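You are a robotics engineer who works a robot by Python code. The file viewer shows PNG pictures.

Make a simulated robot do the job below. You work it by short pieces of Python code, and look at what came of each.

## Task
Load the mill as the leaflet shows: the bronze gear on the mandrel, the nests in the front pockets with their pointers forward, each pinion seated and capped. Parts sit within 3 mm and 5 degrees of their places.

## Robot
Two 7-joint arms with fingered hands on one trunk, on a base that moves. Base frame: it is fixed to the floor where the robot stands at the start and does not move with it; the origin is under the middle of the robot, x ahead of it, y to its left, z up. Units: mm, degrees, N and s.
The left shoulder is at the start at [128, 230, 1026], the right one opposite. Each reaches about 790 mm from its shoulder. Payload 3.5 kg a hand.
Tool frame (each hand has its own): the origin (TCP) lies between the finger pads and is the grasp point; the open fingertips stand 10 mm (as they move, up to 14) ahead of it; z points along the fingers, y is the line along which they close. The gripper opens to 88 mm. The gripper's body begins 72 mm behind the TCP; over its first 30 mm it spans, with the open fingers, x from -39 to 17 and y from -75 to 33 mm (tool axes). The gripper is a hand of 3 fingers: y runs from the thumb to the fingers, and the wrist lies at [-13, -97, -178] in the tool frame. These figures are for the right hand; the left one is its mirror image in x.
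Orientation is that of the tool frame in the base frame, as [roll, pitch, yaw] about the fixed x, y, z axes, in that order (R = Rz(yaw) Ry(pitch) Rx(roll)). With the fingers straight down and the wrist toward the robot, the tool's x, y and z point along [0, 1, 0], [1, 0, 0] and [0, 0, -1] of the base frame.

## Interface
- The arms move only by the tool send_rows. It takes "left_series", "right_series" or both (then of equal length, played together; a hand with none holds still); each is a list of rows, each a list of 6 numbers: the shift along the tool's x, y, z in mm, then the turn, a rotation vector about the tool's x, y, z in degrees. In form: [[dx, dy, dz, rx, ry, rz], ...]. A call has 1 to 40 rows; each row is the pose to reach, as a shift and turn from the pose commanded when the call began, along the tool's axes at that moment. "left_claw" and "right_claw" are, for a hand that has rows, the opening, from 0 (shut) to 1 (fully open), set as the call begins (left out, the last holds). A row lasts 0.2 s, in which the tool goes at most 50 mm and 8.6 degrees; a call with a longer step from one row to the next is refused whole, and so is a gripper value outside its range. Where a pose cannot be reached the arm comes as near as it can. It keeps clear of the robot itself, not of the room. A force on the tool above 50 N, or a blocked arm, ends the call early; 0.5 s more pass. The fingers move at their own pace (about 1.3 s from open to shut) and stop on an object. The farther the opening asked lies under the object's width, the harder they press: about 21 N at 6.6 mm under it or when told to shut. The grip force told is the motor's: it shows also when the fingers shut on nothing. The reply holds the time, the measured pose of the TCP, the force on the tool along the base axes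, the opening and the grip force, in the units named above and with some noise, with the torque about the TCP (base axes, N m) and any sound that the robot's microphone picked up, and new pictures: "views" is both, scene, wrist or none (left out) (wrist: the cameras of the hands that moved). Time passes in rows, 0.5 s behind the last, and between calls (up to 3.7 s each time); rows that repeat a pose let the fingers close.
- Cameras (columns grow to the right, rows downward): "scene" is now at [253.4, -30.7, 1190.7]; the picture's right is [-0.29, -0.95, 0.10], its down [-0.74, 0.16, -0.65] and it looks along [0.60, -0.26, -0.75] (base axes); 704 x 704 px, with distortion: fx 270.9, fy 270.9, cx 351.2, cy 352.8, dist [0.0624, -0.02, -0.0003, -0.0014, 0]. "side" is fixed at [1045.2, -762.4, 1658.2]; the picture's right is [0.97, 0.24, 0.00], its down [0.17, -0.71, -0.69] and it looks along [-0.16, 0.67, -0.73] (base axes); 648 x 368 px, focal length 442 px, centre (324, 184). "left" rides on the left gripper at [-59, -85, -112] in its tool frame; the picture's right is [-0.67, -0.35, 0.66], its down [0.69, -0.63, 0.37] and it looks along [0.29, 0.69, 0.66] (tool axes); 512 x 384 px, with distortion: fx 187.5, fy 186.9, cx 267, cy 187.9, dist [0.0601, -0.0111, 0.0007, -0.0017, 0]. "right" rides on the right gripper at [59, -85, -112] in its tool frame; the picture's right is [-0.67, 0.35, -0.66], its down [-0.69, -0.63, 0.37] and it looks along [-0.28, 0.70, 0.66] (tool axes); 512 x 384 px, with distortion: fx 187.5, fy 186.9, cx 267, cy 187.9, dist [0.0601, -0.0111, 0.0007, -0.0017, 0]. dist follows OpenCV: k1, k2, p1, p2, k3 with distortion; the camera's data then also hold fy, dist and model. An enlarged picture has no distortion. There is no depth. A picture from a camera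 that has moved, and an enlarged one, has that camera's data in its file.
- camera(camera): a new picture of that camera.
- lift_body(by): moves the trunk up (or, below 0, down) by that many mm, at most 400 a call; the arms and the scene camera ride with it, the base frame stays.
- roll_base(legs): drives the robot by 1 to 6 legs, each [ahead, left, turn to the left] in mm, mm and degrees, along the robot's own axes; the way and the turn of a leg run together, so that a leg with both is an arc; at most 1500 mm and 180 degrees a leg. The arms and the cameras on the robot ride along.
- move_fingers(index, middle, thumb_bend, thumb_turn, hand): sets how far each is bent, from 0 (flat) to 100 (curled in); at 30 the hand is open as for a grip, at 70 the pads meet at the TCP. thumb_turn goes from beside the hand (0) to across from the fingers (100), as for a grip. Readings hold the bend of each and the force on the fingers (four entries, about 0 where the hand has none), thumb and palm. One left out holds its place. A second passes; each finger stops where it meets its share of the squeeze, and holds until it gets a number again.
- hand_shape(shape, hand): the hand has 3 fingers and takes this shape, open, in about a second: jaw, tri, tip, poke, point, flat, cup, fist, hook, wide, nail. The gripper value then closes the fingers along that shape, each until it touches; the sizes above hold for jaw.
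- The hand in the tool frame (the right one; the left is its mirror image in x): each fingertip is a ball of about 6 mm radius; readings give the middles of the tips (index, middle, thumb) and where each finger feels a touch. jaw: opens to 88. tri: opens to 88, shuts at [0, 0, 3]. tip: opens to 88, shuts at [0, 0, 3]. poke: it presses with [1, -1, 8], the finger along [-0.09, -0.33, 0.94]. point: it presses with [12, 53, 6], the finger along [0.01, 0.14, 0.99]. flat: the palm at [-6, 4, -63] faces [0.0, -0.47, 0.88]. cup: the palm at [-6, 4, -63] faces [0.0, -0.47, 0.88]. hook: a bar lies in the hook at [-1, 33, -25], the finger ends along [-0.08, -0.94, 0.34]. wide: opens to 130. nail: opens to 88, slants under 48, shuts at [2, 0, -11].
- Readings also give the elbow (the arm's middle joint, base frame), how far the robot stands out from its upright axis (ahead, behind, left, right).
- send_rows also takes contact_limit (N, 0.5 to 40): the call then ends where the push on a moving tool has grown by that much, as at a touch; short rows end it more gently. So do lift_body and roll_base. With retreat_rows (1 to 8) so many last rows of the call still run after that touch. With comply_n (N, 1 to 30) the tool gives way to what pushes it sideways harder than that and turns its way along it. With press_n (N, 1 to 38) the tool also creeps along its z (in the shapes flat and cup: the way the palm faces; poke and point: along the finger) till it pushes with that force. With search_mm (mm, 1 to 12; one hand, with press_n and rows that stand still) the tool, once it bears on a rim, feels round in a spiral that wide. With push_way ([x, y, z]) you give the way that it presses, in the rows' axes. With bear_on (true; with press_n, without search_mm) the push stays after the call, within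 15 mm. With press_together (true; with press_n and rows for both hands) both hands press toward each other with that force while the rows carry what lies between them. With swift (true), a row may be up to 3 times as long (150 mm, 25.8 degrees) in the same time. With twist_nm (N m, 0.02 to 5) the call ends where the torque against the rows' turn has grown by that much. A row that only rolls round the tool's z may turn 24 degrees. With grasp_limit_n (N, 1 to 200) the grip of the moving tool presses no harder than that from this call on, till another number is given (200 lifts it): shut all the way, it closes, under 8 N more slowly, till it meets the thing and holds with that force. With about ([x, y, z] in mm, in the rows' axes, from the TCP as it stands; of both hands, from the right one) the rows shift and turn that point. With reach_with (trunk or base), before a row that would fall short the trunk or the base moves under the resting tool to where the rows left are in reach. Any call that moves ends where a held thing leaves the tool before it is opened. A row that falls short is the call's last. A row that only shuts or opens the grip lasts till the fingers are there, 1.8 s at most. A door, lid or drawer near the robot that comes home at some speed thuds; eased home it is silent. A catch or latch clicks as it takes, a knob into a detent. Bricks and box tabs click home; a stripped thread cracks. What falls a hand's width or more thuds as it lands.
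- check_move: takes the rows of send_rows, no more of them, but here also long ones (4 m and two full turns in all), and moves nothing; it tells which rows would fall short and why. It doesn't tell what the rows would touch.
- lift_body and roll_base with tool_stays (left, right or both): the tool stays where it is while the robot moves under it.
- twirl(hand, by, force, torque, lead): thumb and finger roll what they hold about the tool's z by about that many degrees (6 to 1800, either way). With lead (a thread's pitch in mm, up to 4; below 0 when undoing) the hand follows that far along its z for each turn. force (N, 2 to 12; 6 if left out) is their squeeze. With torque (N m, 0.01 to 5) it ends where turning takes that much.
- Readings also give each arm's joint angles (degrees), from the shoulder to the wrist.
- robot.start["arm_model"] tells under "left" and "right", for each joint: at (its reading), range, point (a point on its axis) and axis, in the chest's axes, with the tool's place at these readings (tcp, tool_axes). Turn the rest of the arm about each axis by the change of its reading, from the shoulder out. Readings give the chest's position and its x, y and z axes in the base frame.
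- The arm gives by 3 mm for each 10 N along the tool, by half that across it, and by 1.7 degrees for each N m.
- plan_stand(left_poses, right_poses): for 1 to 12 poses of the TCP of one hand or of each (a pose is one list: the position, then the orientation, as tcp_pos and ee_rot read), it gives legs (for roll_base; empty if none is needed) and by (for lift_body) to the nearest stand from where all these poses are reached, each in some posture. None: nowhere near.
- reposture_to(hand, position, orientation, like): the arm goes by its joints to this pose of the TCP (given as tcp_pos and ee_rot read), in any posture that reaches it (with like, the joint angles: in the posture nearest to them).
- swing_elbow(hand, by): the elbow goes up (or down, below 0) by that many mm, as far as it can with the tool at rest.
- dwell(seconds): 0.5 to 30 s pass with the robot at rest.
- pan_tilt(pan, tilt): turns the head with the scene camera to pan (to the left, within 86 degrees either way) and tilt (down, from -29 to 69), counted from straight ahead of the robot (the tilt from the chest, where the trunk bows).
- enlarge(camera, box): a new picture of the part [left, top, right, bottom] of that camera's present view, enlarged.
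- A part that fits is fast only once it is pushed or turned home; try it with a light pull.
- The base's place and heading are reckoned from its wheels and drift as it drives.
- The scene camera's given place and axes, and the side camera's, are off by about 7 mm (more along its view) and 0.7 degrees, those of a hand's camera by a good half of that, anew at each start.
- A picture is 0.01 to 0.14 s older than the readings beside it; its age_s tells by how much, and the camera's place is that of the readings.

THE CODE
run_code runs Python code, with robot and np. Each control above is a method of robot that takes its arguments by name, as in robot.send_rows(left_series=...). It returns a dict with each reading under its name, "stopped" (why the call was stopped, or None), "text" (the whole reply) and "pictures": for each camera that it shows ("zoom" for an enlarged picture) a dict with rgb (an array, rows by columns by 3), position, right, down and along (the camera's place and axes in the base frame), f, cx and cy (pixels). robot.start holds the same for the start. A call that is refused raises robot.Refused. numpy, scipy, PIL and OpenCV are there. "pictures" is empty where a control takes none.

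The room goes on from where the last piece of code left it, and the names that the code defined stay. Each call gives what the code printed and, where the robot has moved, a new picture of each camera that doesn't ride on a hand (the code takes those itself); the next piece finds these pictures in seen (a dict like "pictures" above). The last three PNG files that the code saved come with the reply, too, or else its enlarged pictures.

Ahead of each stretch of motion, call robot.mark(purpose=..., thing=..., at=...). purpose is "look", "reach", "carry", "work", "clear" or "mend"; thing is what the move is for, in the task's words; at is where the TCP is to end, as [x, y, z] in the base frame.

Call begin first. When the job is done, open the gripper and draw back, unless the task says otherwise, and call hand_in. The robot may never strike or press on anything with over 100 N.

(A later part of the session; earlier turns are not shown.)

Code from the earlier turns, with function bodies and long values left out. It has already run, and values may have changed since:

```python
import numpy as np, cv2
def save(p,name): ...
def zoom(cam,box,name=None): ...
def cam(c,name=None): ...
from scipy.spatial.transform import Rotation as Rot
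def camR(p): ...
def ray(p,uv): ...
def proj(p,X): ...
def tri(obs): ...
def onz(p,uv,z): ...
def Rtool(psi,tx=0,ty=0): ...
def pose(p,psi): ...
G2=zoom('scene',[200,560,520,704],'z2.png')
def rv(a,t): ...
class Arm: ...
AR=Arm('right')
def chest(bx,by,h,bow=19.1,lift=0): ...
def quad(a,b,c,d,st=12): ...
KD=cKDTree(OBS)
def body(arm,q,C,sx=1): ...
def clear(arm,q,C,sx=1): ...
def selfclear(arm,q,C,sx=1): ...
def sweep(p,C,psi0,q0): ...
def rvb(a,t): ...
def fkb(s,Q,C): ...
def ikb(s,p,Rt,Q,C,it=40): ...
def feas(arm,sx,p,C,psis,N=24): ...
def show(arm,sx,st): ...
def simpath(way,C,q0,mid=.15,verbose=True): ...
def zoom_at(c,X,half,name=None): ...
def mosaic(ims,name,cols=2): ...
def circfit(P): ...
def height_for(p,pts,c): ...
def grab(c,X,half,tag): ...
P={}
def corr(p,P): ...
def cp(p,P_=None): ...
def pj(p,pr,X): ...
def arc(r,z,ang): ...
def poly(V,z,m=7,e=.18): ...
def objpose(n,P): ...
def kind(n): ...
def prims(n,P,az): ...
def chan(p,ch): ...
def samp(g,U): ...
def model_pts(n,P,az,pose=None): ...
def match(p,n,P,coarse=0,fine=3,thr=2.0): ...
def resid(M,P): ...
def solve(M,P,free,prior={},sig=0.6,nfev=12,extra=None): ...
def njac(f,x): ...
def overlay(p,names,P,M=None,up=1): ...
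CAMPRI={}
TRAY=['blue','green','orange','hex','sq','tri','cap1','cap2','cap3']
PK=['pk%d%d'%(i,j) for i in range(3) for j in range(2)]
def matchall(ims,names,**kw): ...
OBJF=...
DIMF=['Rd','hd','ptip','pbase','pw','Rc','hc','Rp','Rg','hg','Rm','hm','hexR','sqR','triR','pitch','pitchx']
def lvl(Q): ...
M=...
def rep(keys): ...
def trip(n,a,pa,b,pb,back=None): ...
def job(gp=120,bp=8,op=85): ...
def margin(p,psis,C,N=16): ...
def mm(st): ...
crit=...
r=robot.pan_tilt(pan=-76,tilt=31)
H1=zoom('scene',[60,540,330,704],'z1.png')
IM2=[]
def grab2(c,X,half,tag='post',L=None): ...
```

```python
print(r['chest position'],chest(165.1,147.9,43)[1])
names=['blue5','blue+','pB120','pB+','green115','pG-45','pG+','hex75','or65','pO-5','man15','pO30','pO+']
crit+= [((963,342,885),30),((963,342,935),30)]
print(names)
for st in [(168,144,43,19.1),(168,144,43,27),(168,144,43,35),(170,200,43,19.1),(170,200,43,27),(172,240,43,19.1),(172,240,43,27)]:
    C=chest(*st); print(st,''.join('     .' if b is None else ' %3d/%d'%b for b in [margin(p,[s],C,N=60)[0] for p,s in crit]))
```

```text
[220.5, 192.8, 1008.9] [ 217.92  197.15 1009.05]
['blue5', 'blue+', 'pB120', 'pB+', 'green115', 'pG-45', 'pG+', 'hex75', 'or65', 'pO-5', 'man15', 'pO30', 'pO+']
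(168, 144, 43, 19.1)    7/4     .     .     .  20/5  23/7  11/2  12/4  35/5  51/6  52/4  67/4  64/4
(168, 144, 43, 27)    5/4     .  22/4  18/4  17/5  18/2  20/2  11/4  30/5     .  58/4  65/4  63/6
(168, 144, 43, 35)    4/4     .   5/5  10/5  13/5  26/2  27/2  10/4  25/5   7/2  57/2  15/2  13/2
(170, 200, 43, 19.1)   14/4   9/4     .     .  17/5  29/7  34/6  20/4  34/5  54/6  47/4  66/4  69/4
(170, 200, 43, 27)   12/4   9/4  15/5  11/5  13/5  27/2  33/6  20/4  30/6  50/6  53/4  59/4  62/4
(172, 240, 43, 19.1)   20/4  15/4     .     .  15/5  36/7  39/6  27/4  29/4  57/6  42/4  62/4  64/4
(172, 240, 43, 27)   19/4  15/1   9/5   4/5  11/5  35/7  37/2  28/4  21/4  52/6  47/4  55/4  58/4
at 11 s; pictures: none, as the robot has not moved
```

```python
def meas(r):
    return np.array(r['right_tcp_pos'],float),Rot.from_euler('xyz',r['right_ee_rot'],degrees=True).as_matrix()
last=r
CMD=list(meas(r))
def psi_of(R): return np.degrees(np.arctan2(R[1,1],R[0,1]))
def torows(poses,base=None):
    p0,R0=base or CMD
    return [[*map(float,R0.T@(np.array(p,float)-p0)),*map(float,Rot.from_matrix(R0.T@R).as_rotvec(degrees=True))] for p,R in poses]
def chk(way):
    rr=robot.check_move(right_series=torows([(p,Rtool(s)) for p,s in way])); return rr['text'].split('\nright fingertips')[0]
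out=[((800,60,960),35),((730,-130,930),35),((680,-160,810),40)]
print('gear',chk([((876,33,930),30),((876,33,858),30),((876,33,900),30),((1054,32,900),15),((1054,32,870),15)]))
print('green',chk(out+[((660,-183,740),80),((654,-183,700),115),((654,-183,662),115),((654,-183,700),115),((660,-183,740),80)]+out[::-1]+[((900,120,940),-10),((957,159,910),-45),((957,159,872),-45)]))
print('blue',chk(out+[((660,-120,730),15),((660,-78,700),8),((660,-78,662),8),((660,-78,680),8),((660,-130,730),20)]+out[::-1]+[((900,200,940),80),((960,250,900),123),((960,250,872),123)]))
print('hex',chk(out+[((570,-100,730),70),((542,-61,690),75),((542,-61,655),75),((542,-61,690),75),((570,-100,730),70)]+out[::-1]+[((957,159,930),40),((957,159,885),40)]))
print('orange',chk(out+[((650,-270,740),65),((649,-290,662),70),((650,-270,740),65)]+out[::-1]+[((963,342,930),0),((963,342,872),0)]))
```

```text
gear every row is in reach
green every row is in reach
blue right hand would fall short: row 13, 14 (row 13: the arm is stretched; short by 17.0 mm and 8.0 degrees; the last pose is in reach with the trunk moved by -100.0 mm; with reach_with the robot looks for a place from which the rows are in reach)
hex every row is in reach
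orange right hand would fall short: row 10, 11 (row 10: joint 2 at its end (1 is at the shoulder); short by 33.0 mm and 3.0 degrees; another posture of the arm reaches the last pose; with reach_with the robot looks for a place from which the rows are in reach)
at 11 s; pictures: scene, side
```

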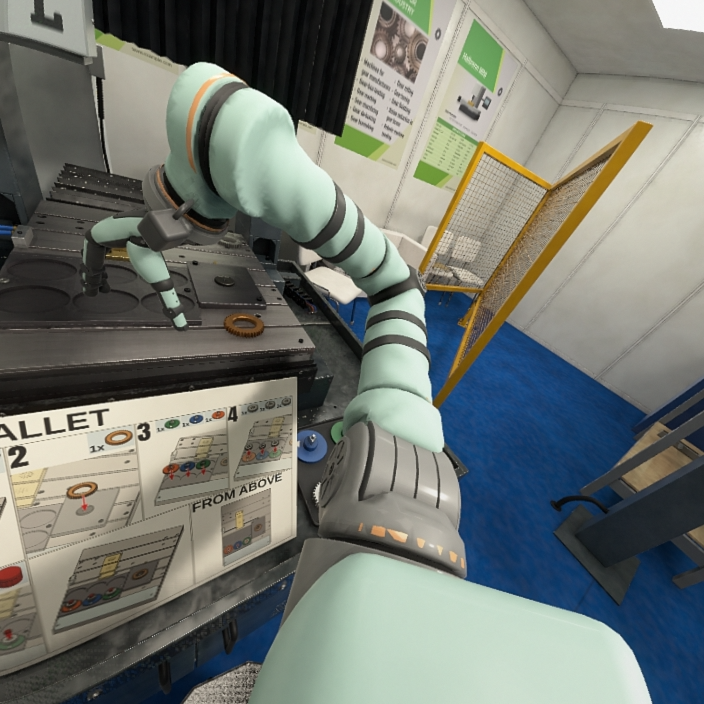

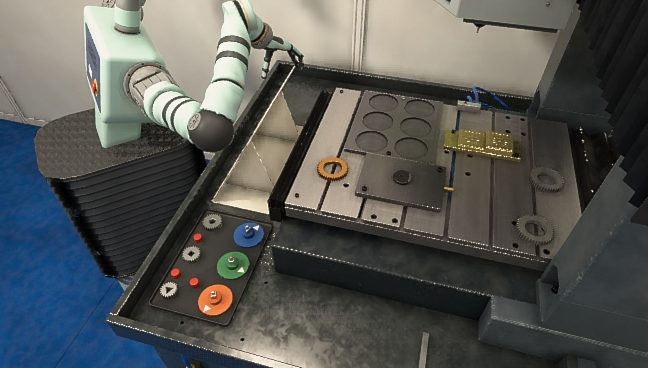

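```python
IM2=IM2[:5]
mosaic([overlay(p,PK+['gear','man'],P) for p in IM2[:3]],'z1.png',3)
IM2[0]['skip']=TRAY+['pk10','pk11','pk20','pk21','pk00','pk01']; IM2[1]['skip']=TRAY+['pk01','pk11']; IM2[2]['skip']=TRAY+['pk01','pk11','pk00']; IM2[3]['skip']=IM2[4]['skip']=TRAY+PK
M2=matchall(IM2,PK+['gear','man'],coarse=12,fine=3)
for m in M2: print(m['p']['cam'],m['n'],m['sh'],round(m['frac'],2),end=' | ')
DPRI=dict(dx=(0,6),dy=(0,6),dh=(0,.6))
for it in range(2):
    sd=solve(M+M2,P,OBJF+DIMF+list(CAMPRI)+list(DPRI),{**CAMPRI,**DPRI},sig=[2,.5][it],extra=lvl,nfev=8)
    M2=matchall(IM2,PK+['gear','man'],fine=3)
print([round(float(np.median(np.abs(x))),2) for x in resid(M2,P)])
rep(OBJF);rep(DIMF);rep(CAMPRI);rep(DPRI)
```

```text
scene gear [-12.   2.] 1.0 | scene man [-12.   0.] 0.96 | scene pk00 [-12.   3.] 0.68 | scene pk10 [-12.   6.] 0.44 | scene pk20 [-12.  12.] 0.44 | scene pk21 [-8. 11.] 0.56 | right gear [-4. -6.] 1.0 | right man [-4. -7.] 0.82 | [0.28, 0.33, 0.05, 0.07, 0.13, 0.24, 1.2]
bluex=660.13(1.41) bluey=-75.43(1.51) bluez=646.29(2.94) bluet=63.40(0.27) greenx=655.46(1.41) greeny=-180.77(1.86) greenz=646.29(2.94) greent=-21.42(0.24) orangex=651.42(1.44) orangey=-287.13(2.24) orangez=646.32(2.94) oranget=-111.22(0.28) hexx=542.78(1.02) hexy=-59.34(1.46) hexz=647.24(2.91) hext=43.31(1.08) sqx=533.43(1.01) sqy=-177.03(1.86) sqz=647.38(2.90) sqt=27.04(0.77) trix=526.27(1.06) triy=-291.43(2.27) triz=647.34(2.91) trit=33.89(0.86) cap1x=527.68(0.98) cap1y=-122.80(1.68) cap1z=646.72(2.95) cap2x=520.61(1.01) cap2y=-243.12(2.09) cap2z=646.85(2.94) cap3x=580.80(1.20) cap3y=-257.23(2.13) cap3z=646.94(2.94) gearx=875.58(2.17) geary=36.18(1.22) gearz=851.98(2.33) manx=1053.33(2.82) many=36.89(1.35) manz=871.36(2.30) platex=957.72(2.54) platey=254.19(0.89) platez=861.73(2.32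) platet=-1.49(0.12)
Rd=42.16(0.17) hd=8.37(0.21) ptip=41.90(0.34) pbase=24.85(0.13) pw=9.11(0.17) Rc=10.96(0.10) hc=16.53(0.35) Rp=44.68(0.23) Rg=24.01(0.24) hg=10.96(0.34) Rm=23.17(0.25) hm=5.70(0.38) hexR=11.39(0.07) sqR=11.84(0.08) triR=14.27(0.17) pitch=91.56(0.37) pitchx=107.42(0.44)
scenetx=0.66(0.44) scenerx=-0.03(0.03) scenety=0.63(1.39) scenery=-0.14(0.05) scenetz=-8.25(0.98) scenerz=0.14(0.03) sidetx=0.70(2.66) siderx=0.06(0.04) sidety=1.55(2.08) sidery=0.01(0.06) sidetz=0.03(3.69) siderz=0.22(0.05) lefttx=0.77(1.24) leftrx=0.15(0.07) leftty=-0.33(1.10) leftry=-0.02(0.05) lefttz=-2.49(1.06) leftrz=-0.07(0.04) righttx=-0.25(1.30) rightrx=-0.14(0.05) rightty=-0.17(1.15) rightry=-0.15(0.05) righttz=-1.25(1.32) rightrz=0.06(0.03)
dx=-0.99(0.60) dy=-1.09(1.56) dh=0.42(0.08)
at 11 s; pictures: none, as the robot has not moved
```

```python
from scipy.interpolate import PchipInterpolator, CubicSpline
from scipy.spatial.transform import Slerp
def state():
    r=robot.camera(camera='right'); return r
def avgpose(n=4):
    ps_=[robot.camera(camera='right') for _ in range(n)]
    return ps_
def plan(way,base,vmax=44,wmax=7.6,acc=14,vend=None):
    """way: list of (pos, psi[, tilt matrix]); smooth curve with eased ends -> poses"""
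    p0,R0=base; s0=psi_of(R0)
    while s0-way[0][1]>180: s0-=360
    while s0-way[0][1]<-180: s0+=360
    tl=lambda R,s:Rot.from_matrix(Rtool(s).T@R).as_rotvec(degrees=True)
    K=np.array([[*p0,s0,*tl(R0,s0)]]+[[*w[0],w[1],*(w[2] if len(w)>2 else (0,0,0))] for w in way],float)
    wt=vmax/wmax
    dist=lambda D:np.maximum(np.linalg.norm(D[:,:3],axis=1),wt*np.linalg.norm(D[:,3:],axis=1))
    u=np.r_[0,np.cumsum(np.maximum(dist(np.diff(K,axis=0)),1e-3))]
    F=PchipInterpolator(u,K)(np.linspace(0,u[-1],600)); s=np.r_[0,np.cumsum(dist(np.diff(F,axis=0)))]+np.arange(600)*1e-9; L=s[-1]
    n=1
    while True:
        k=np.arange(n); v=np.minimum(vmax,np.minimum(acc*(k+.8),acc*(n-k-.4) if vend is None else vend+acc*(n-k-1)))
        if v.sum()>=L: break
        n+=1
    t=np.cumsum(v)/v.sum()*L
    G=np.array([np.interp(t,s,F[:,j]) for j in range(7)]).T
    return [(g[:3],Rtool(g[3])@Rot.from_rotvec(g[4:],degrees=True).as_matrix()) for g in G]
def brief(r):
    p,R=meas(r)
    print('stop:',r['stopped'],'| tcp',p,'rot',r['right_ee_rot'],'psi %.1f'%psi_of(R),'| F',r['right_wrist_force'],'T',r['right_ft_torque'],'| w',r['right_grip_width'],'gf',r['right_gripper_force'],'ff',r['right_finger forces'],'\n   q',r['right_joint angles'],'elbow',r['right_elbow'],'chest',r['chest position'],'t',r['time_s'])
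    for l in r['text'].split('\n'):
        if not any(l.startswith(k) for k in ('left_','right_','time_s','trunk','robot x','stands','chest','head','stops so')): print('   >',l)
def send(poses,base=None,claw=None,check=True,**kw):
    global last,CMD
    rows=torows(poses,base)
    if check:
        t=robot.check_move(right_series=rows)['text']
        if 'every row is in reach' not in t: print('NOT SENT:',t); return None
    if claw is not None: kw['right_claw']=float(claw)
    r=robot.send_rows(right_series=rows,**kw); last=r; brief(r)
    CMD=list(meas(r)) if r['stopped'] or 'press_n' in kw or 'comply_n' in kw else list(poses[-1])
    return r
def go(way,claw=None,vmax=44,wmax=7.6,acc=14,hold=0,base=None,vend=None,**kw):
    base=base or CMD
    ps_=plan(way,base,vmax,wmax,acc,vend); ps_+=[ps_[-1]]*hold
    print('rows',len(ps_)); return send(ps_,base,claw,**kw)
print(robot.camera(camera='right').keys())
robot.mark(purpose="reach", thing="bronze gear", at=[875.6,36.2,861.5])
r=go([((815,105,975),35),((875.6,36.2,905),30)])
pr=cam('right','z1.png')
```

```text
dict_keys(['stopped', 'text', 'taken', 'pictures'])
rows 10
stop: None | tcp [873.6  35.9 907.8] rot [-180.0, 0.0, 120.1] psi 30.1 | F [0.1, 0.9, -0.4] T [0.0, 0.0, 0.03] | w 87.6 gf 0.0 ff [0.1, 0.1, 0.1, 0.0, 0.0, 0.0] 
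   q [20.2, 61.9, 50.5, 106.6, 107.5, -133.2, 54.4] elbow [633.5, -123.7, 873.7] chest [220.1, 191.8, 1010.6] t 14.3
   > right joints allow a turn about the tool's z of: [130.0, -80.0]
at 14 s; pictures: scene, side, z1.png
```

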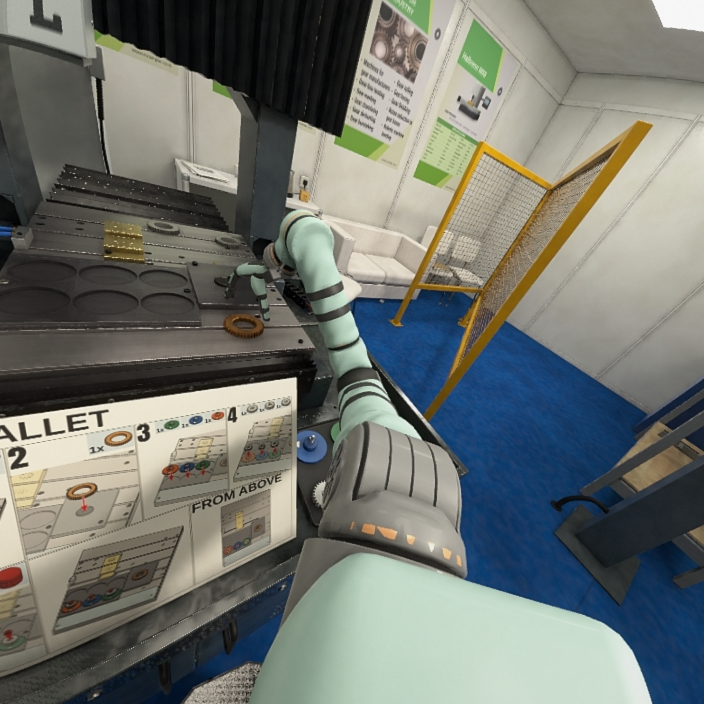

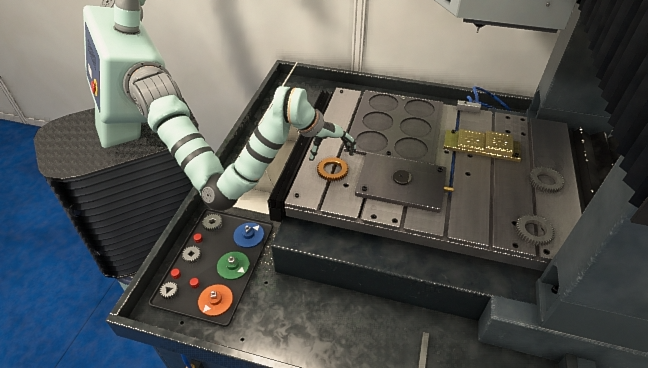

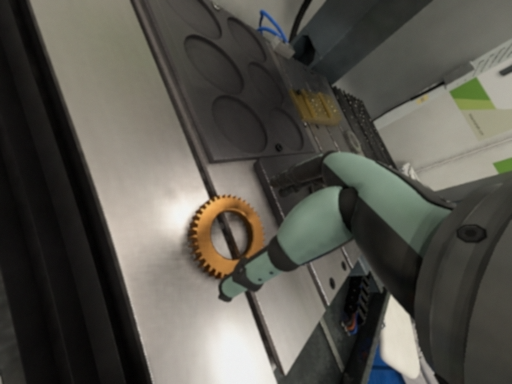

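```python
def Cnow(r=None):
    r=r or last; U,_,V=np.linalg.svd(np.array(r['chest axes']).T); return U@V,np.array(r['chest position'])
q0=np.array([27.1,101.8,32.9,129.0,130.7,-108.7,85.6]); C=Cnow()
x,R,_,_=AR.fk(q0,C)
pl_=plan([((815,105,975),35),((875.6,36.2,905),30)],(x,R))
for mid in (0,.05,.3):
    q=q0.copy()
    for p_,R_ in pl_: q,e=AR.ik(p_,R_,q,C,mid=mid)
    print(mid,q.round(),AR.fk(q,C)[2][3])
print('fk now',AR.fk(last['right_joint angles'],C)[0],AR.fk(last['right_joint angles'],C)[2][3],clear(AR,last['right_joint angles'],C))
IM3=[]
for X in [(876,36,860),(958,162,860),(1000,260,860)]: grab2('right',X,55,L=IM3)
for X in [(950,60,860),(1000,200,860),(1000,320,860)]: grab2('scene',X,58,L=IM3)
mosaic([overlay(p,PK+['gear','man'],P) for p in IM3[:3]],'z1.png',3)
mosaic([overlay(p,PK+['gear','man'],P) for p in IM3[3:]],'z2.png',3)
```

```text
0 [  22.   60.   50.  106.  106. -135.   54.] [ 634.62 -111.34  863.53]
0.05 [  13.   66.   49.  106.  105. -121.   50.] [ 622.82 -144.47  890.06]
0.3 [ -5.  76.  51. 105. 105. -99.  45.] [ 602.35 -186.96  950.72]
fk now [871.51  34.25 912.4 ] [ 632.41 -120.58  871.33] 54.022279473741975
at 14 s; pictures: z1.png
```

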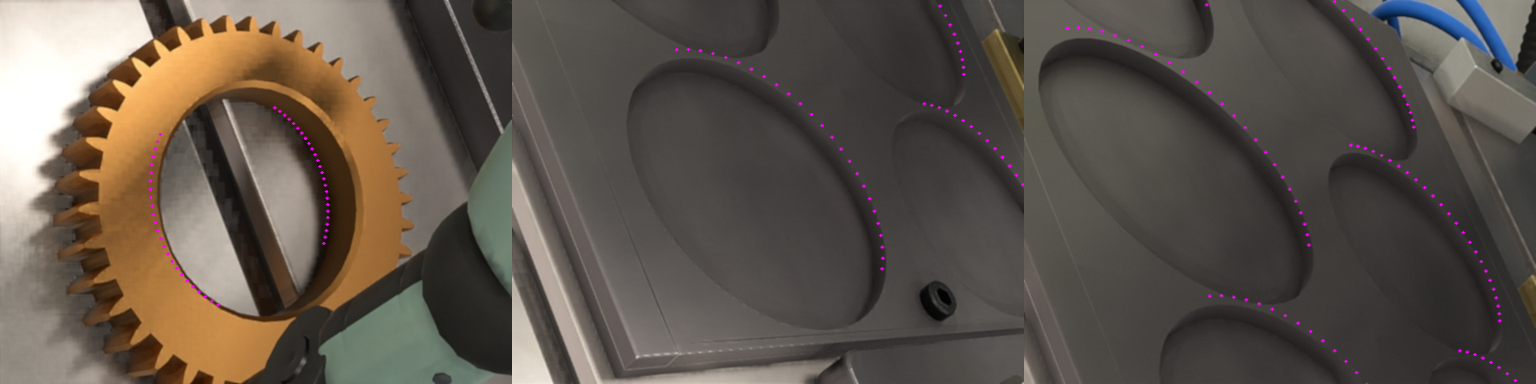

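```python
for p in IM3: p['skip']=list(TRAY)
IM3[0]['skip']+=PK+['man']; IM3[1]['skip']+=['gear','man']; IM3[2]['skip']+=['gear','man']; IM3[3]['skip']+=['man']; IM3[4]['skip']+=['man']
IM2=[IM2[0],IM2[3],IM2[4]]
M2=matchall(IM2,PK+['gear','man'],fine=3)
M3=matchall(IM3,PK+['gear','man'],coarse=16,fine=3,thr=1.0)
for m in M3: print(m['p']['cam'],m['n'],m['sh'],round(m['frac'],2),end=' | ')
ALLF=OBJF+DIMF+list(CAMPRI)+list(DPRI)
for it in range(3):
    sd=solve(M+M2+M3,P,ALLF,{**CAMPRI,**DPRI},sig=[4,1,.5][it],extra=lvl,nfev=8)
M2=matchall(IM2,PK+['gear','man'],fine=3);M3=matchall(IM3,PK+['gear','man'],fine=3,thr=1.)
print()
for MM in (M,M2,M3): print(np.median(np.abs(np.concatenate(resid(MM,P)))))
print([(m['p']['cam'],m['n'],round(float(np.median(np.abs(x))),2)) for m,x in zip(M2+M3,resid(M2+M3,P))])
rep(OBJF);rep(DIMF);rep(CAMPRI);rep(DPRI)
mosaic([overlay(p,PK+['gear','man'],P) for p in IM3[:3]+IM2[1:]],'z1.png',3)
mosaic([overlay(p,PK+['gear','man'],P) for p in IM3[3:]],'z3.png',3)
```

```text
right gear [6. 7.] 1.0 | right pk00 [3. 8.] 0.76 | right pk01 [3. 8.] 0.48 | right pk00 [5. 9.] 0.44 | right pk10 [ 5. 10.] 1.0 | right pk11 [-1.  6.] 0.84 | right pk21 [3. 7.] 0.56 | scene pk00 [0. 0.] 0.56 | scene pk01 [0. 0.] 0.52 | scene gear [-1.  0.] 1.0 | scene pk00 [0. 0.] 1.0 | scene pk01 [0. 0.] 1.0 | scene pk10 [0. 0.] 0.84 | scene pk11 [0. 0.] 0.96 | scene pk10 [0. 0.] 0.68 | scene pk11 [1. 0.] 0.64 | scene pk20 [9. 7.] 0.76 | scene pk21 [7. 4.] 0.84 | 
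0.18754832911537453
0.2550841345972169
0.1257084000209187
[('scene', 'gear', 0.24), ('scene', 'man', 0.35), ('right', 'gear', 0.2), ('right', 'man', 0.58), ('right', 'gear', 0.27), ('right', 'pk00', 0.13), ('right', 'pk01', 0.84), ('right', 'pk00', 0.14), ('right', 'pk10', 0.05), ('right', 'pk11', 0.37), ('right', 'pk21', 0.08), ('scene', 'pk00', 0.24), ('scene', 'pk01', 0.11), ('scene', 'gear', 0.28), ('scene', 'pk00', 0.11), ('scene', 'pk01', 0.04), ('scene', 'pk10', 0.1), ('scene', 'pk11', 0.1), ('scene', 'pk10', 0.06), ('scene', 'pk11', 0.06)]
bluex=661.88(0.68) bluey=-77.36(0.63) bluez=643.57(1.62) bluet=63.25(0.26) greenx=656.97(0.70) greeny=-183.00(0.72) greenz=643.59(1.63) greent=-21.54(0.22) orangex=652.69(0.75) orangey=-289.71(0.83) orangez=643.68(1.63) oranget=-111.27(0.28) hexx=544.20(0.58) hexy=-60.89(0.65) hexz=644.63(1.62) hext=43.19(1.08) sqx=534.58(0.61) sqy=-178.93(0.75) sqz=644.78(1.62) sqt=26.91(0.76) trix=527.14(0.67) triy=-293.71(0.87) triz=644.80(1.64) trit=33.75(0.86) cap1x=528.93(0.59) cap1y=-124.55(0.70) cap1z=644.00(1.63) cap2x=521.57(0.63) cap2y=-245.23(0.81) cap2z=644.24(1.64) cap3x=581.92(0.68) cap3y=-259.52(0.81) cap3z=644.29(1.63) gearx=878.33(0.84) geary=34.23(0.61) gearz=849.61(1.51) manx=1056.89(1.08) many=34.55(0.70) manz=868.95(1.55) platex=961.38(0.95) platey=252.85(0.64) platez=859.00(1.50) platet=-1.61(0.06)
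Rd=42.31(0.09) hd=8.33(0.22) ptip=42.03(0.31) pbase=24.92(0.10) pw=9.16(0.17) Rc=10.98(0.09) hc=16.65(0.35) Rp=44.92(0.14) Rg=24.01(0.11) hg=10.89(0.20) Rm=23.13(0.22) hm=5.91(0.37) hexR=11.44(0.06) sqR=11.87(0.07) triR=14.32(0.17) pitch=91.89(0.18) pitchx=107.72(0.20)
scenetx=0.22(0.36) scenerx=-0.07(0.03) scenety=0.52(1.34) scenery=-0.06(0.04) scenetz=-6.99(0.79) scenerz=0.17(0.02) sidetx=2.28(1.59) siderx=0.04(0.04) sidety=3.85(1.30) sidery=0.05(0.06) sidetz=-2.73(1.96) siderz=0.31(0.04) lefttx=0.83(1.17) leftrx=0.21(0.07) leftty=-0.32(1.06) leftry=0.06(0.04) lefttz=-0.87(0.70) leftrz=-0.05(0.04) righttx=-0.02(1.22) rightrx=-0.28(0.03) rightty=-0.48(0.94) rightry=-0.14(0.04) righttz=-0.16(0.80) rightrz=0.05(0.03)
dx=-0.63(0.35) dy=-1.82(0.88) dh=0.37(0.05)
at 14 s; pictures: z1.png
```

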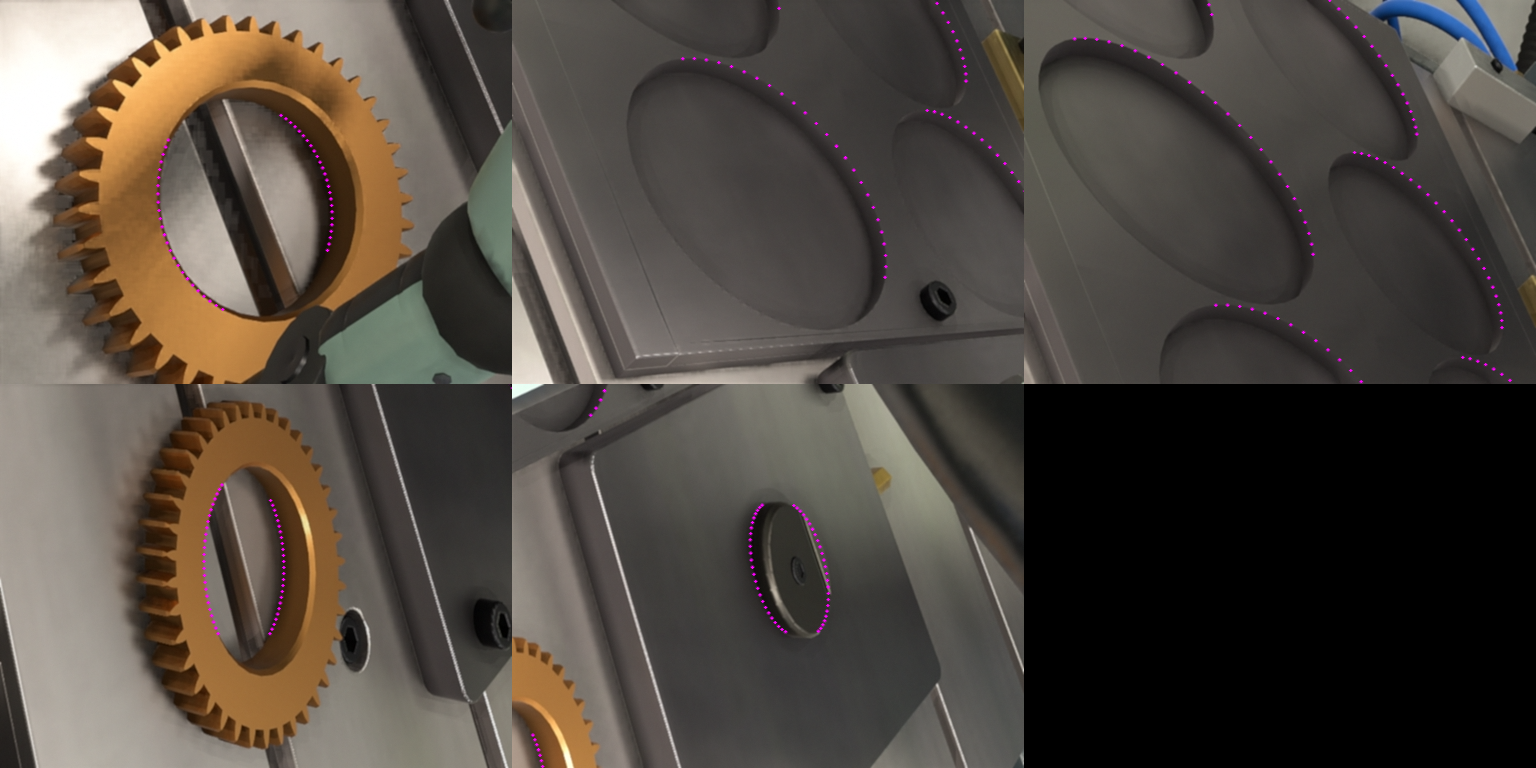

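```python
def to_meas(p,psi=None,R=None):
    """commanded pose that should bring the measured pose to (p,R)"""
    pm,Rm=meas(last); R=Rtool(psi) if R is None else R
    return np.array(p,float)+(CMD[0]-pm), R
def resync():
    global CMD
    CMD=list(meas(last))
resync()
R=Rtool(30); g=np.array([P['gearx'],P['geary'],0])-R@[-1.4,-.5,0]
r=go([((g[0],g[1],885),30),((g[0],g[1],858.5),30)],vmax=5,acc=3,contact_limit=3)
pr=cam('right','z1.png')
a=zoom_at('side',(878,34,865),40,'z2.png'); b=zoom_at('scene',(878,34,865),40,'z3.png')
```

```text
rows 12
stop: None | tcp [879.3  35.8 859.1] rot [179.9, 0.1, 120.2] psi 30.2 | F [-0.4, 0.1, 1.9] T [0.04, -0.09, 0.02] | w 87.6 gf 0.0 ff [0.0, 1.9, 0.1, 0.1, 0.0, 0.0] 
   q [21.4, 52.7, 50.0, 107.5, 98.0, -130.5, 46.6] elbow [617.3, -101.1, 831.2] chest [219.8, 192.0, 1010.3] t 17.2
   > right joints allow a turn about the tool's z of: [90.0, -90.0]
at 17 s; pictures: scene, side, z1.png, z2.png, z3.png
```

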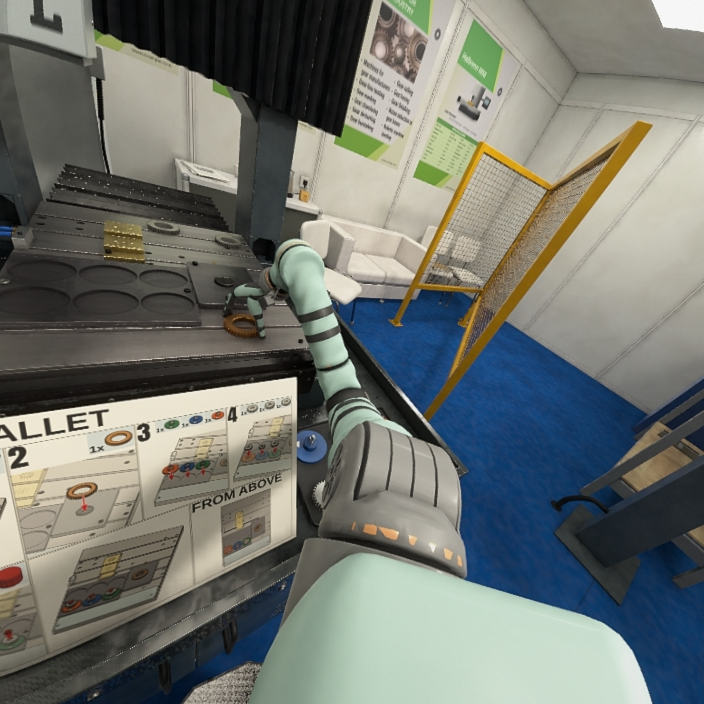

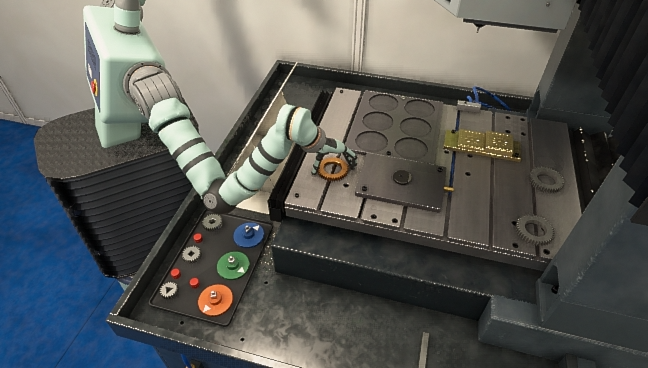

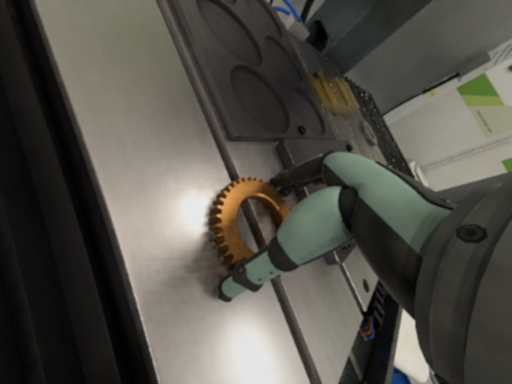

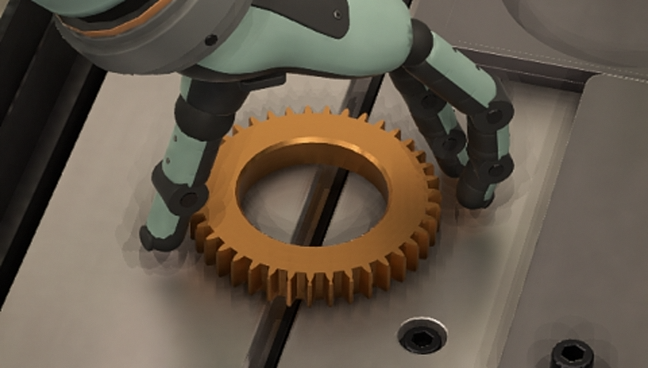

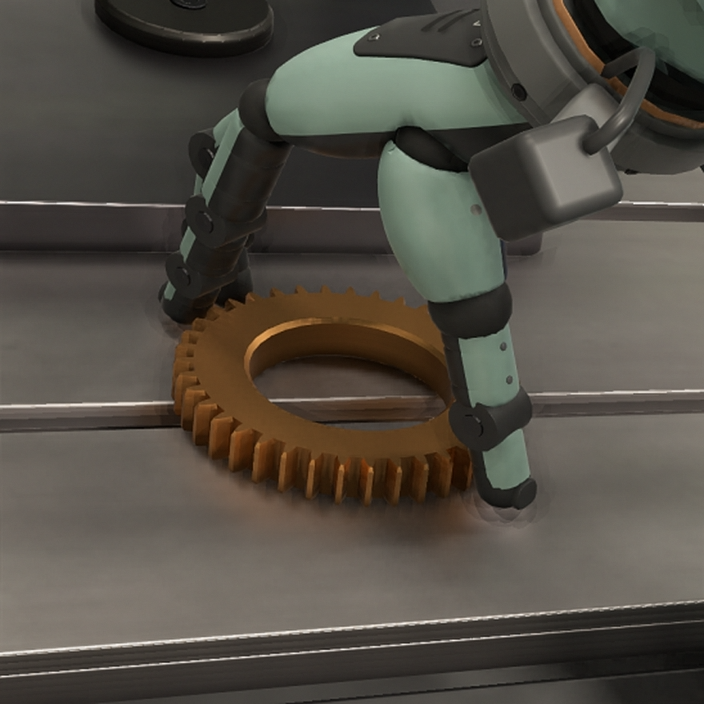

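```python
p_=CMD[0]+[0,0,1.8]
r=send([(p_,CMD[1])]*4,claw=0)
print(r['right_fingertips'],r['right_bend'])
a=zoom_at('side',(878,34,865),40,'z2.png'); b=zoom_at('scene',(878,34,865),40,'z3.png')
```

```text
stop: None | tcp [879.8  36.  861.3] rot [-179.9, 0.1, 120.1] psi 30.1 | F [-0.2, -0.5, 0.2] T [-0.07, 0.12, 0.03] | w 75.9 gf 21.6 ff [14.2, 6.6, 0.1, 0.1, 21.8, 0.0] 
   q [22.1, 52.9, 50.0, 107.3, 98.7, -132.0, 47.5] elbow [621.0, -97.7, 826.7] chest [220.7, 191.7, 1010.0] t 18.5
   > right joints allow a turn about the tool's z of: [90.0, -90.0]
[[5.0, 42.6, 2.7], [-10.1, 43.0, 3.4], [0.2, -44.3, 3.0]] [36.0, 37.0, 35.0, 98.0]
at 18 s; pictures: scene, side, z2.png, z3.png
```

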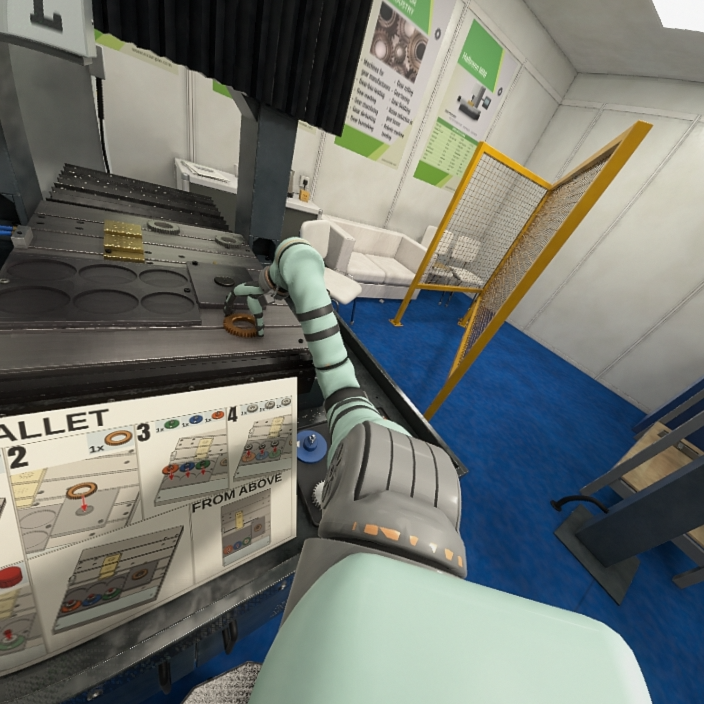

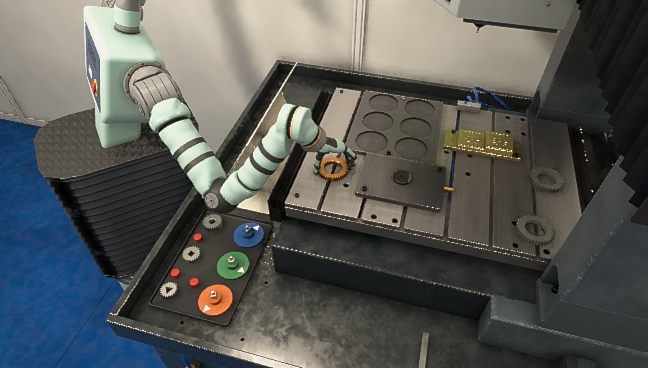

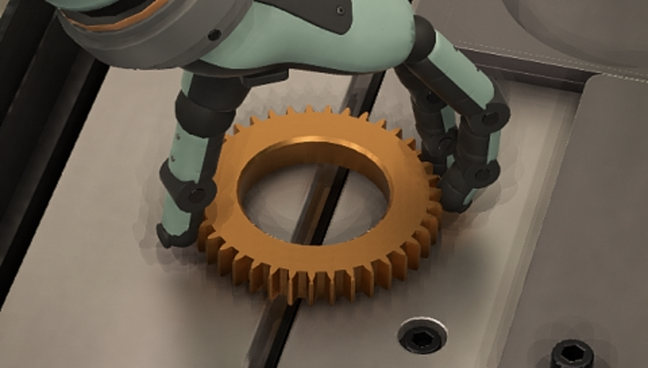

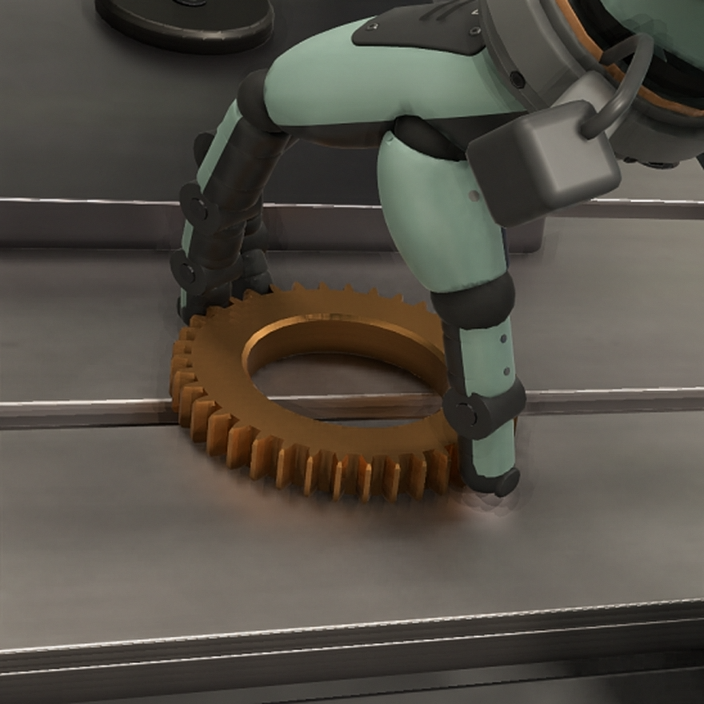

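```python
def sim(poses,q=None,C=None,mid=.01,verbose=False):
    q=np.array(last['right_joint angles'] if q is None else q,float); C=C or Cnow(); out=[]
    for p_,R_ in poses:
        q,e=AR.ik(np.array(p_),R_,q,C,it=25,mid=mid,marg=2)
        mg=np.minimum(q-AR.rng[:,0],AR.rng[:,1]-q)
        out.append((e,clear(AR,q,C),selfclear(AR,q,C),mg.min(),mg.argmin()+1))
        if verbose: print(np.round(p_),round(psi_of(R_)),np.round(out[-1]),q.round(),AR.fk(q,C)[2][3].round())
    return np.array(out),q
def armclear(q,C):
    Pb,rad=body(AR,q,C); d,i=KD.query(Pb); k=np.argmin((d-rad)[:21]); j=np.argmin((d-rad)[21:22]); return (d-rad)[k],k
def swing(q,dz,C=None):
    C=C or Cnow(); q=np.array(q,float); x,R,Ps,As=AR.fk(q,C); z0=Ps[3][2]
    for i in range(400):
        x1,R1,Ps,As=AR.fk(q,C)
        if (Ps[3][2]-z0-dz)*np.sign(dz)>=0: break
        J=np.vstack([np.cross(As,x1-Ps).T,300*As.T]); n=np.linalg.svd(J)[2][-1]
        g=np.cross(As[:3],Ps[3]-Ps[:3])[:,2]@n[:3]; qn=q+n*np.sign(g*dz)*1.0
        if abs(g)<5 or (qn<AR.rng[:,0]+3).any() or (qn>AR.rng[:,1]-3).any(): break
        q,_=AR.ik(x,R,qn,C)
    return q
way=[((880,36,895),30),((960,35,905),25),((1056,35,890),20)]
o,q=sim(plan(way,CMD),verbose=True)
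qs=swing(last['right_joint angles'],100); print(qs.round()); o,q=sim(plan(way,CMD),q=qs,verbose=True)
```

```text
[878.  36. 871.] 30 [  0.  38. 249.  32.   6.] [  22.   54.   50.  107.  100. -132.   49.] [ 624. -101.  836.]
[880.  36. 894.] 30 [  0.  45. 259.  31.   6.] [  22.   59.   49.  106.  104. -133.   51.] [ 632. -110.  857.]
[914.  35. 903.] 28 [  0.  29. 261.  33.   6.] [  29.   61.   46.   97.   98. -131.   48.] [652. -92. 870.]
[955.  35. 905.] 25 [  0.   9. 259.  37.   6.] [  37.   62.   42.   86.   89. -127.   41.] [671. -68. 884.]
[995.  35. 903.] 23 [  0.  -8. 258.  44.   6.] [  45.   63.   38.   74.   80. -120.   33.] [688. -45. 902.]
[1028.   35.  897.] 21 [  0. -13. 257.  53.   6.] [  52.   65.   34.   62.   72. -111.   25.] [700. -29. 922.]
[1049.   35.  892.] 20 [  0.  -9. 256.  52.   4.] [  57.   66.   30.   54.   68. -105.   20.] [707. -19. 938.]
[1056.   35.  890.] 20 [  0.  -6. 256.  48.   4.] [  59.   66.   29.   50.   66. -102.   18.] [710. -15. 945.]
[ -7.  73.  47. 106.  99. -93.  42.]
[878.  36. 871.] 30 [  0.  38. 288.  38.   4.] [ -6.  74.  47. 106. 100. -93.  42.] [ 595. -190.  936.]
[880.  36. 894.] 30 [  0.  61. 291.  40.   4.] [ -7.  77.  50. 104. 103. -96.  43.] [ 601. -189.  951.]
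[914.  35. 903.] 28 [  0.  70. 293.  49.   4.] [ -2.  81.  44.  95. 103. -93.  41.] [ 619. -176.  969.]
[955.  35. 905.] 25 [  0.  72. 293.  60.   4.] [  6.  87.  33.  84. 103. -87.  37.] [ 639. -157.  990.]
[995.  35. 903.] 23 [  0.  70. 289.  55.   2.] [ 20.  92.  14.  72. 104. -80.  31.] [ 658. -133. 1011.]
[1028.   35.  897.] 21 [  0.  64. 283.  56.   2.] [ 40.  91.  -4.  61. 103. -79.  26.] [ 678. -104. 1010.]
[1049.   35.  892.] 20 [  0.  54. 276.  51.   4.] [ 50.  87.  -9.  53.  99. -81.  23.] [ 692.  -79. 1001.]
[1056.   35.  890.] 20 [  0.  48. 273.  48.   4.] [ 54.  85. -10.  50.  97. -81.  21.] [697. -69. 999.]
at 18 s; pictures: none, as the robot has not moved
```

```python
for s1,s2 in [(10,-10),(0,-20),(-10,-35),(-20,-45),(45,55),(55,65)]:
    way=[((880,36,895),30+(s1-30)*.3),((950,30,910),s1),((1056,35,890),s2),((1056,35,875),s2)]
    o,q=sim(plan(way,CMD)); print(s1,s2,o[:,0].max().round(1),o[:,1].min().round(),o[:,3].min().round(),q.round(),AR.fk(q,Cnow())[2][3].round())
```

```text
10 -10 0.0 -11.0 32.0 [  55.   67.   18.   58.   57. -104.   57.] [705. -22. 932.]
0 -20 0.0 -5.0 32.0 [  56.   68.   10.   57.   58. -106.   70.] [707. -21. 942.]
-10 -35 0.0 3.0 31.0 [  62.   70.   -0.   53.   58. -112.   89.] [713.  -9. 958.]
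-20 -45 0.0 12.0 31.0 [  68.   70.   -9.   48.   60. -115.  100.] [718.   4. 972.]
45 55 8.9 -6.0 3.0 [  90.   68.   84.   14.    7. -102.  -39.] [ 721.   10. 1028.]
55 65 22.9 -1.0 13.0 [  90.   68.   90.   15.    5. -109.  -46.] [ 721.   12. 1027.]
at 18 s; pictures: none, as the robot has not moved
```

```python
def xyz(n,dz=0): return np.array([P[n+'x'],P[n+'y'],P[n+'z']+dz])
PKT={'green':'pk00','blue':'pk10','orange':'pk20'}
def pk(n,dz=0): return objpose(PKT[n],P)[0]+[0,0,dz]
def way_down(a,pa,h=45,frm=None):
    """from over the table to over the tray"""
    w=[((835,20,950),30),((735,-125,925),35)]
    mid=np.array([min(a[0]+35,675),min(a[1]-25,-150) if a[1]>-200 else a[1]+50,800])
    w+=[(mid,40+(pa-40)*.3),(a+[0,0,h+25],40+(pa-40)*.92),(a+[0,0,h],pa)]
    return w
def way_up(a,pa,b,pb,h=30):
    mid=np.array([min(a[0]+35,675),min(a[1]-25,-150) if a[1]>-200 else a[1]+50,800])
    return [(a+[0,0,35],pa),(mid,40+(pa-40)*.3),((735,-125,925),35),((850,40,950),35+(pb-35)*.25),(b+[-25,-25,h+25],35+(pb-35)*.85),(b+[0,0,h],pb)]
def simjob(q,steps,start,C=None,verbose=True):
    cur=start; C=C or Cnow()
    for st in steps:
        if st[0]=='swing': q=swing(q,st[1],C); continue
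        if st[0]=='C': C=st[1]; continue
        pl_=plan(st[1],cur); o,q=sim(pl_,q=q,C=C); cur=pl_[-1]
        if verbose: print('%10s n=%d err %.0f clr %.0f@%d self %.0f marg %.0f/j%d'%(st[0],len(o),o[:,0].max(),o[:,1].min(),o[:,1].argmin(),o[:,2].min(),o[:,3].min(),o[o[:,3].argmin(),4]),q.round(),AR.fk(q,C)[2][3].round())
    return q
def tripsteps(n,a,pa,b,pb,pprev):
    return [(n+' to',[(pprev+[0,0,45],None)]+way_down(a,pa)+[(a,pa)]),(n+' >',way_up(a,pa,b,pb)+[(b,pb)])]
def fulljob(gp=120,bp=5,op=95):
    S=[('man',[((880,36,895),30),((960,35,905),25),((1056,35,890),20),((1056,35,875),20)])]; prev=np.array([1056,35,875.]); pp=20
    for n,a,pa,b,pb in [('green',xyz('green',20),gp,pk('green',14),gp-160),('blue',xyz('blue',20),bp,pk('blue',14),min(bp+115,105)),('orange',xyz('orange',20),op,pk('orange',14),op-70),
        ('hex',xyz('hex',11),70,pk('green',27),40),('tri',xyz('tri',11),55,pk('blue',27),35),('sq',xyz('sq',11),55,pk('orange',27),35),('cap1',xyz('cap1',13),60,pk('green',40),35),('cap2',xyz('cap2',13),50,pk('blue',40),35),('cap3',xyz('cap3',13),45,pk('orange',40),35)]:
        t=tripsteps(n,a,pa,b,pb,prev); t[0][1][0]=(t[0][1][0][0],pp); S+=t; prev=b; pp=pb
    return S
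for dz in (120,200):
    print(dz); simjob(swing(last['right_joint angles'],dz),fulljob(),CMD)
```

```text
120
       man n=8 err 0 clr 39@0 self 274 marg 39/j4 [ 53.  87. -18.  51. 102. -75.  20.] [ 694.  -76. 1005.]
  green to n=26 err 176 clr -7@17 self 225 marg 2/j3 [ 112.  144. -145.  101.  144.  -71. -104.] [ 502. -225. 1059.]
   green > n=29 err 137 clr -6@7 self 240 marg 2/j3 [  82.   85.  -57.   82.  100. -122.  140.] [ 713.  -22. 1036.]
   blue to n=26 err 239 clr 3@22 self 229 marg 2/j4 [  61.  124. -130.  138.  -20.  -55.  168.] [ 589. -167. 1119.]
    blue > n=23 err 276 clr -21@6 self 214 marg 3/j4 [  94.   66.  -62.   25.  157. -109.  -46.] [ 725.   79. 1028.]
 orange to n=29 err 182 clr -8@18 self 211 marg 2/j3 [ 102.  142. -145.  102.  132.  -47.  -88.] [ 501. -221. 1083.]
  orange > n=27 err 173 clr -9@9 self 225 marg 2/j3 [ 99.  73. -76.  70.  93. -71.  64.] [ 723.   53. 1051.]
    hex to n=26 err 267 clr 21@22 self 205 marg 3/j4 [  57.  121. -143.  133.   64.   47.  -43.] [ 596. -167. 1111.]
     hex > n=21 err 180 clr 21@0 self 214 marg 2/j2 [ 80. 103. -65.  84. 115. -57.  23.] [ 673.  -96. 1077.]
    tri to n=22 err 477 clr 47@21 self 208 marg 3/j2 [107. 144. -86. 137. 124. -71.  21.] [ 505. -216. 1098.]
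     tri > n=24 err 472 clr 43@3 self 201 marg 3/j2 [ 98.  90. -79.  81. 104. -62.  43.] [ 704.  -32. 1073.]
     sq to n=23 err 365 clr 29@22 self 208 marg 4/j2 [103. 143. -85. 136. 135. -91.  28.] [ 506. -213. 1107.]
      sq > n=25 err 358 clr 28@1 self 209 marg 4/j2 [ 98.  74. -72.  68.  99. -69.  48.] [ 723.   47. 1049.]
   cap1 to n=25 err 329 clr 16@21 self 214 marg 4/j2 [ 97. 143. -84. 136. 136. -81.  16.] [ 505. -208. 1121.]
    cap1 > n=21 err 322 clr 16@1 self 214 marg 2/j2 [110. 104. -96.  86. 113. -56.  30.] [ 669.  -92. 1097.]
   cap2 to n=22 err 459 clr 59@21 self 198 marg 6/j2 [116. 141. -87. 136. 128. -81.  32.] [ 522. -216. 1078.]
    cap2 > n=23 err 453 clr 59@0 self 198 marg 5/j2 [108.  90. -91.  80. 107. -60.  41.] [ 701.  -29. 1091.]
   cap3 to n=23 err 412 clr 45@22 self 207 marg 5/j2 [115. 142. -89. 137. 126. -98.  46.] [ 520. -216. 1080.]
    cap3 > n=24 err 405 clr -13@6 self 207 marg 3/j5 [ 98.  74. -70.  67. 100. -72.  48.] [ 723.   48. 1053.]
200
       man n=8 err 13 clr 39@0 self 246 marg 10/j5 [-52. 127.  33.  48. 154. -44.   1.] [ 674.  -49. 1102.]
  green to n=26 err 11 clr 56@0 self 194 marg 3/j5 [ -21.   38.   58.   89.  152. -153.  -52.] [ 433. -213.  832.]
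   green > n=29 err 0 clr 40@28 self 193 marg 5/j5 [-60. 136.  68.  70. 108. -98. 130.] [ 685.    5. 1101.]
   blue to n=26 err 35 clr -11@22 self 77 marg 3/j4 [-28.   7.  48. 138.  59. -81.  31.] [ 288. -142.  787.]
    blue > n=23 err 112 clr 7@3 self 82 marg 2/j4 [-41. 128.  47.  78. 156. -57. -48.] [ 668.  -42. 1126.]
 orange to n=29 err 110 clr 59@0 self 192 marg 8/j5 [ -21.   40.   73.   65.  145. -152.  -54.] [ 441. -217.  840.]
  orange > n=27 err 68 clr 59@26 self 191 marg 10/j5 [-46. 137.  51.  81. 102. -45.  64.] [ 675.    5. 1131.]
    hex to n=26 err 66 clr 21@22 self 18 marg 2/j4 [ -19.   -9.   70.  134.  121. -131.  -26.] [262. -65. 754.]
     hex > n=21 err 0 clr 21@0 self 23 marg 5/j4 [-42. 121.  45.  76. 129. -47.  13.] [ 662.  -75. 1113.]
    tri to n=22 err 0 clr 31@21 self 100 marg 17/j5 [ -20.   11.   97.   90.  135. -146.  -35.] [ 318. -150.  780.]
     tri > n=24 err 0 clr 35@0 self 100 marg 10/j2 [-47. 137.  47.  69. 127. -44.  28.] [ 677.    4. 1125.]
     sq to n=23 err 0 clr 34@22 self 43 marg 10/j2 [ -13.   -4.   93.  117.  132. -145.  -22.] [292. -77. 744.]
      sq > n=25 err 24 clr 38@0 self 44 marg 4/j2 [-61. 143.  70.  64. 113. -51.  41.] [ 687.   42. 1100.]
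   cap1 to n=25 err 23 clr 30@24 self 15 marg 3/j2 [ -25.   -8.   76.  127.  122. -123.  -33.] [243. -84. 776.]
    cap1 > n=21 err 0 clr 35@0 self 18 marg 10/j4 [-46. 120.  55.  77. 121. -52.  25.] [ 661.  -80. 1110.]
   cap2 to n=22 err 0 clr 22@21 self 60 marg 16/j4 [ -21.    1.   93.  105.  130. -135.  -33.] [ 283. -118.  772.]
    cap2 > n=23 err 0 clr 27@0 self 60 marg 11/j2 [-48. 136.  51.  68. 126. -48.  29.] [ 677.   -0. 1124.]
   cap3 to n=23 err 0 clr 54@22 self 101 marg 11/j2 [ -13.   10.   96.   99.  123. -136.  -26.] [ 341. -129.  756.]
    cap3 > n=24 err 23 clr 62@0 self 102 marg 4/j2 [-61. 143.  73.  63. 113. -54.  41.] [ 687.   43. 1100.]
at 18 s; pictures: none, as the robot has not moved
```

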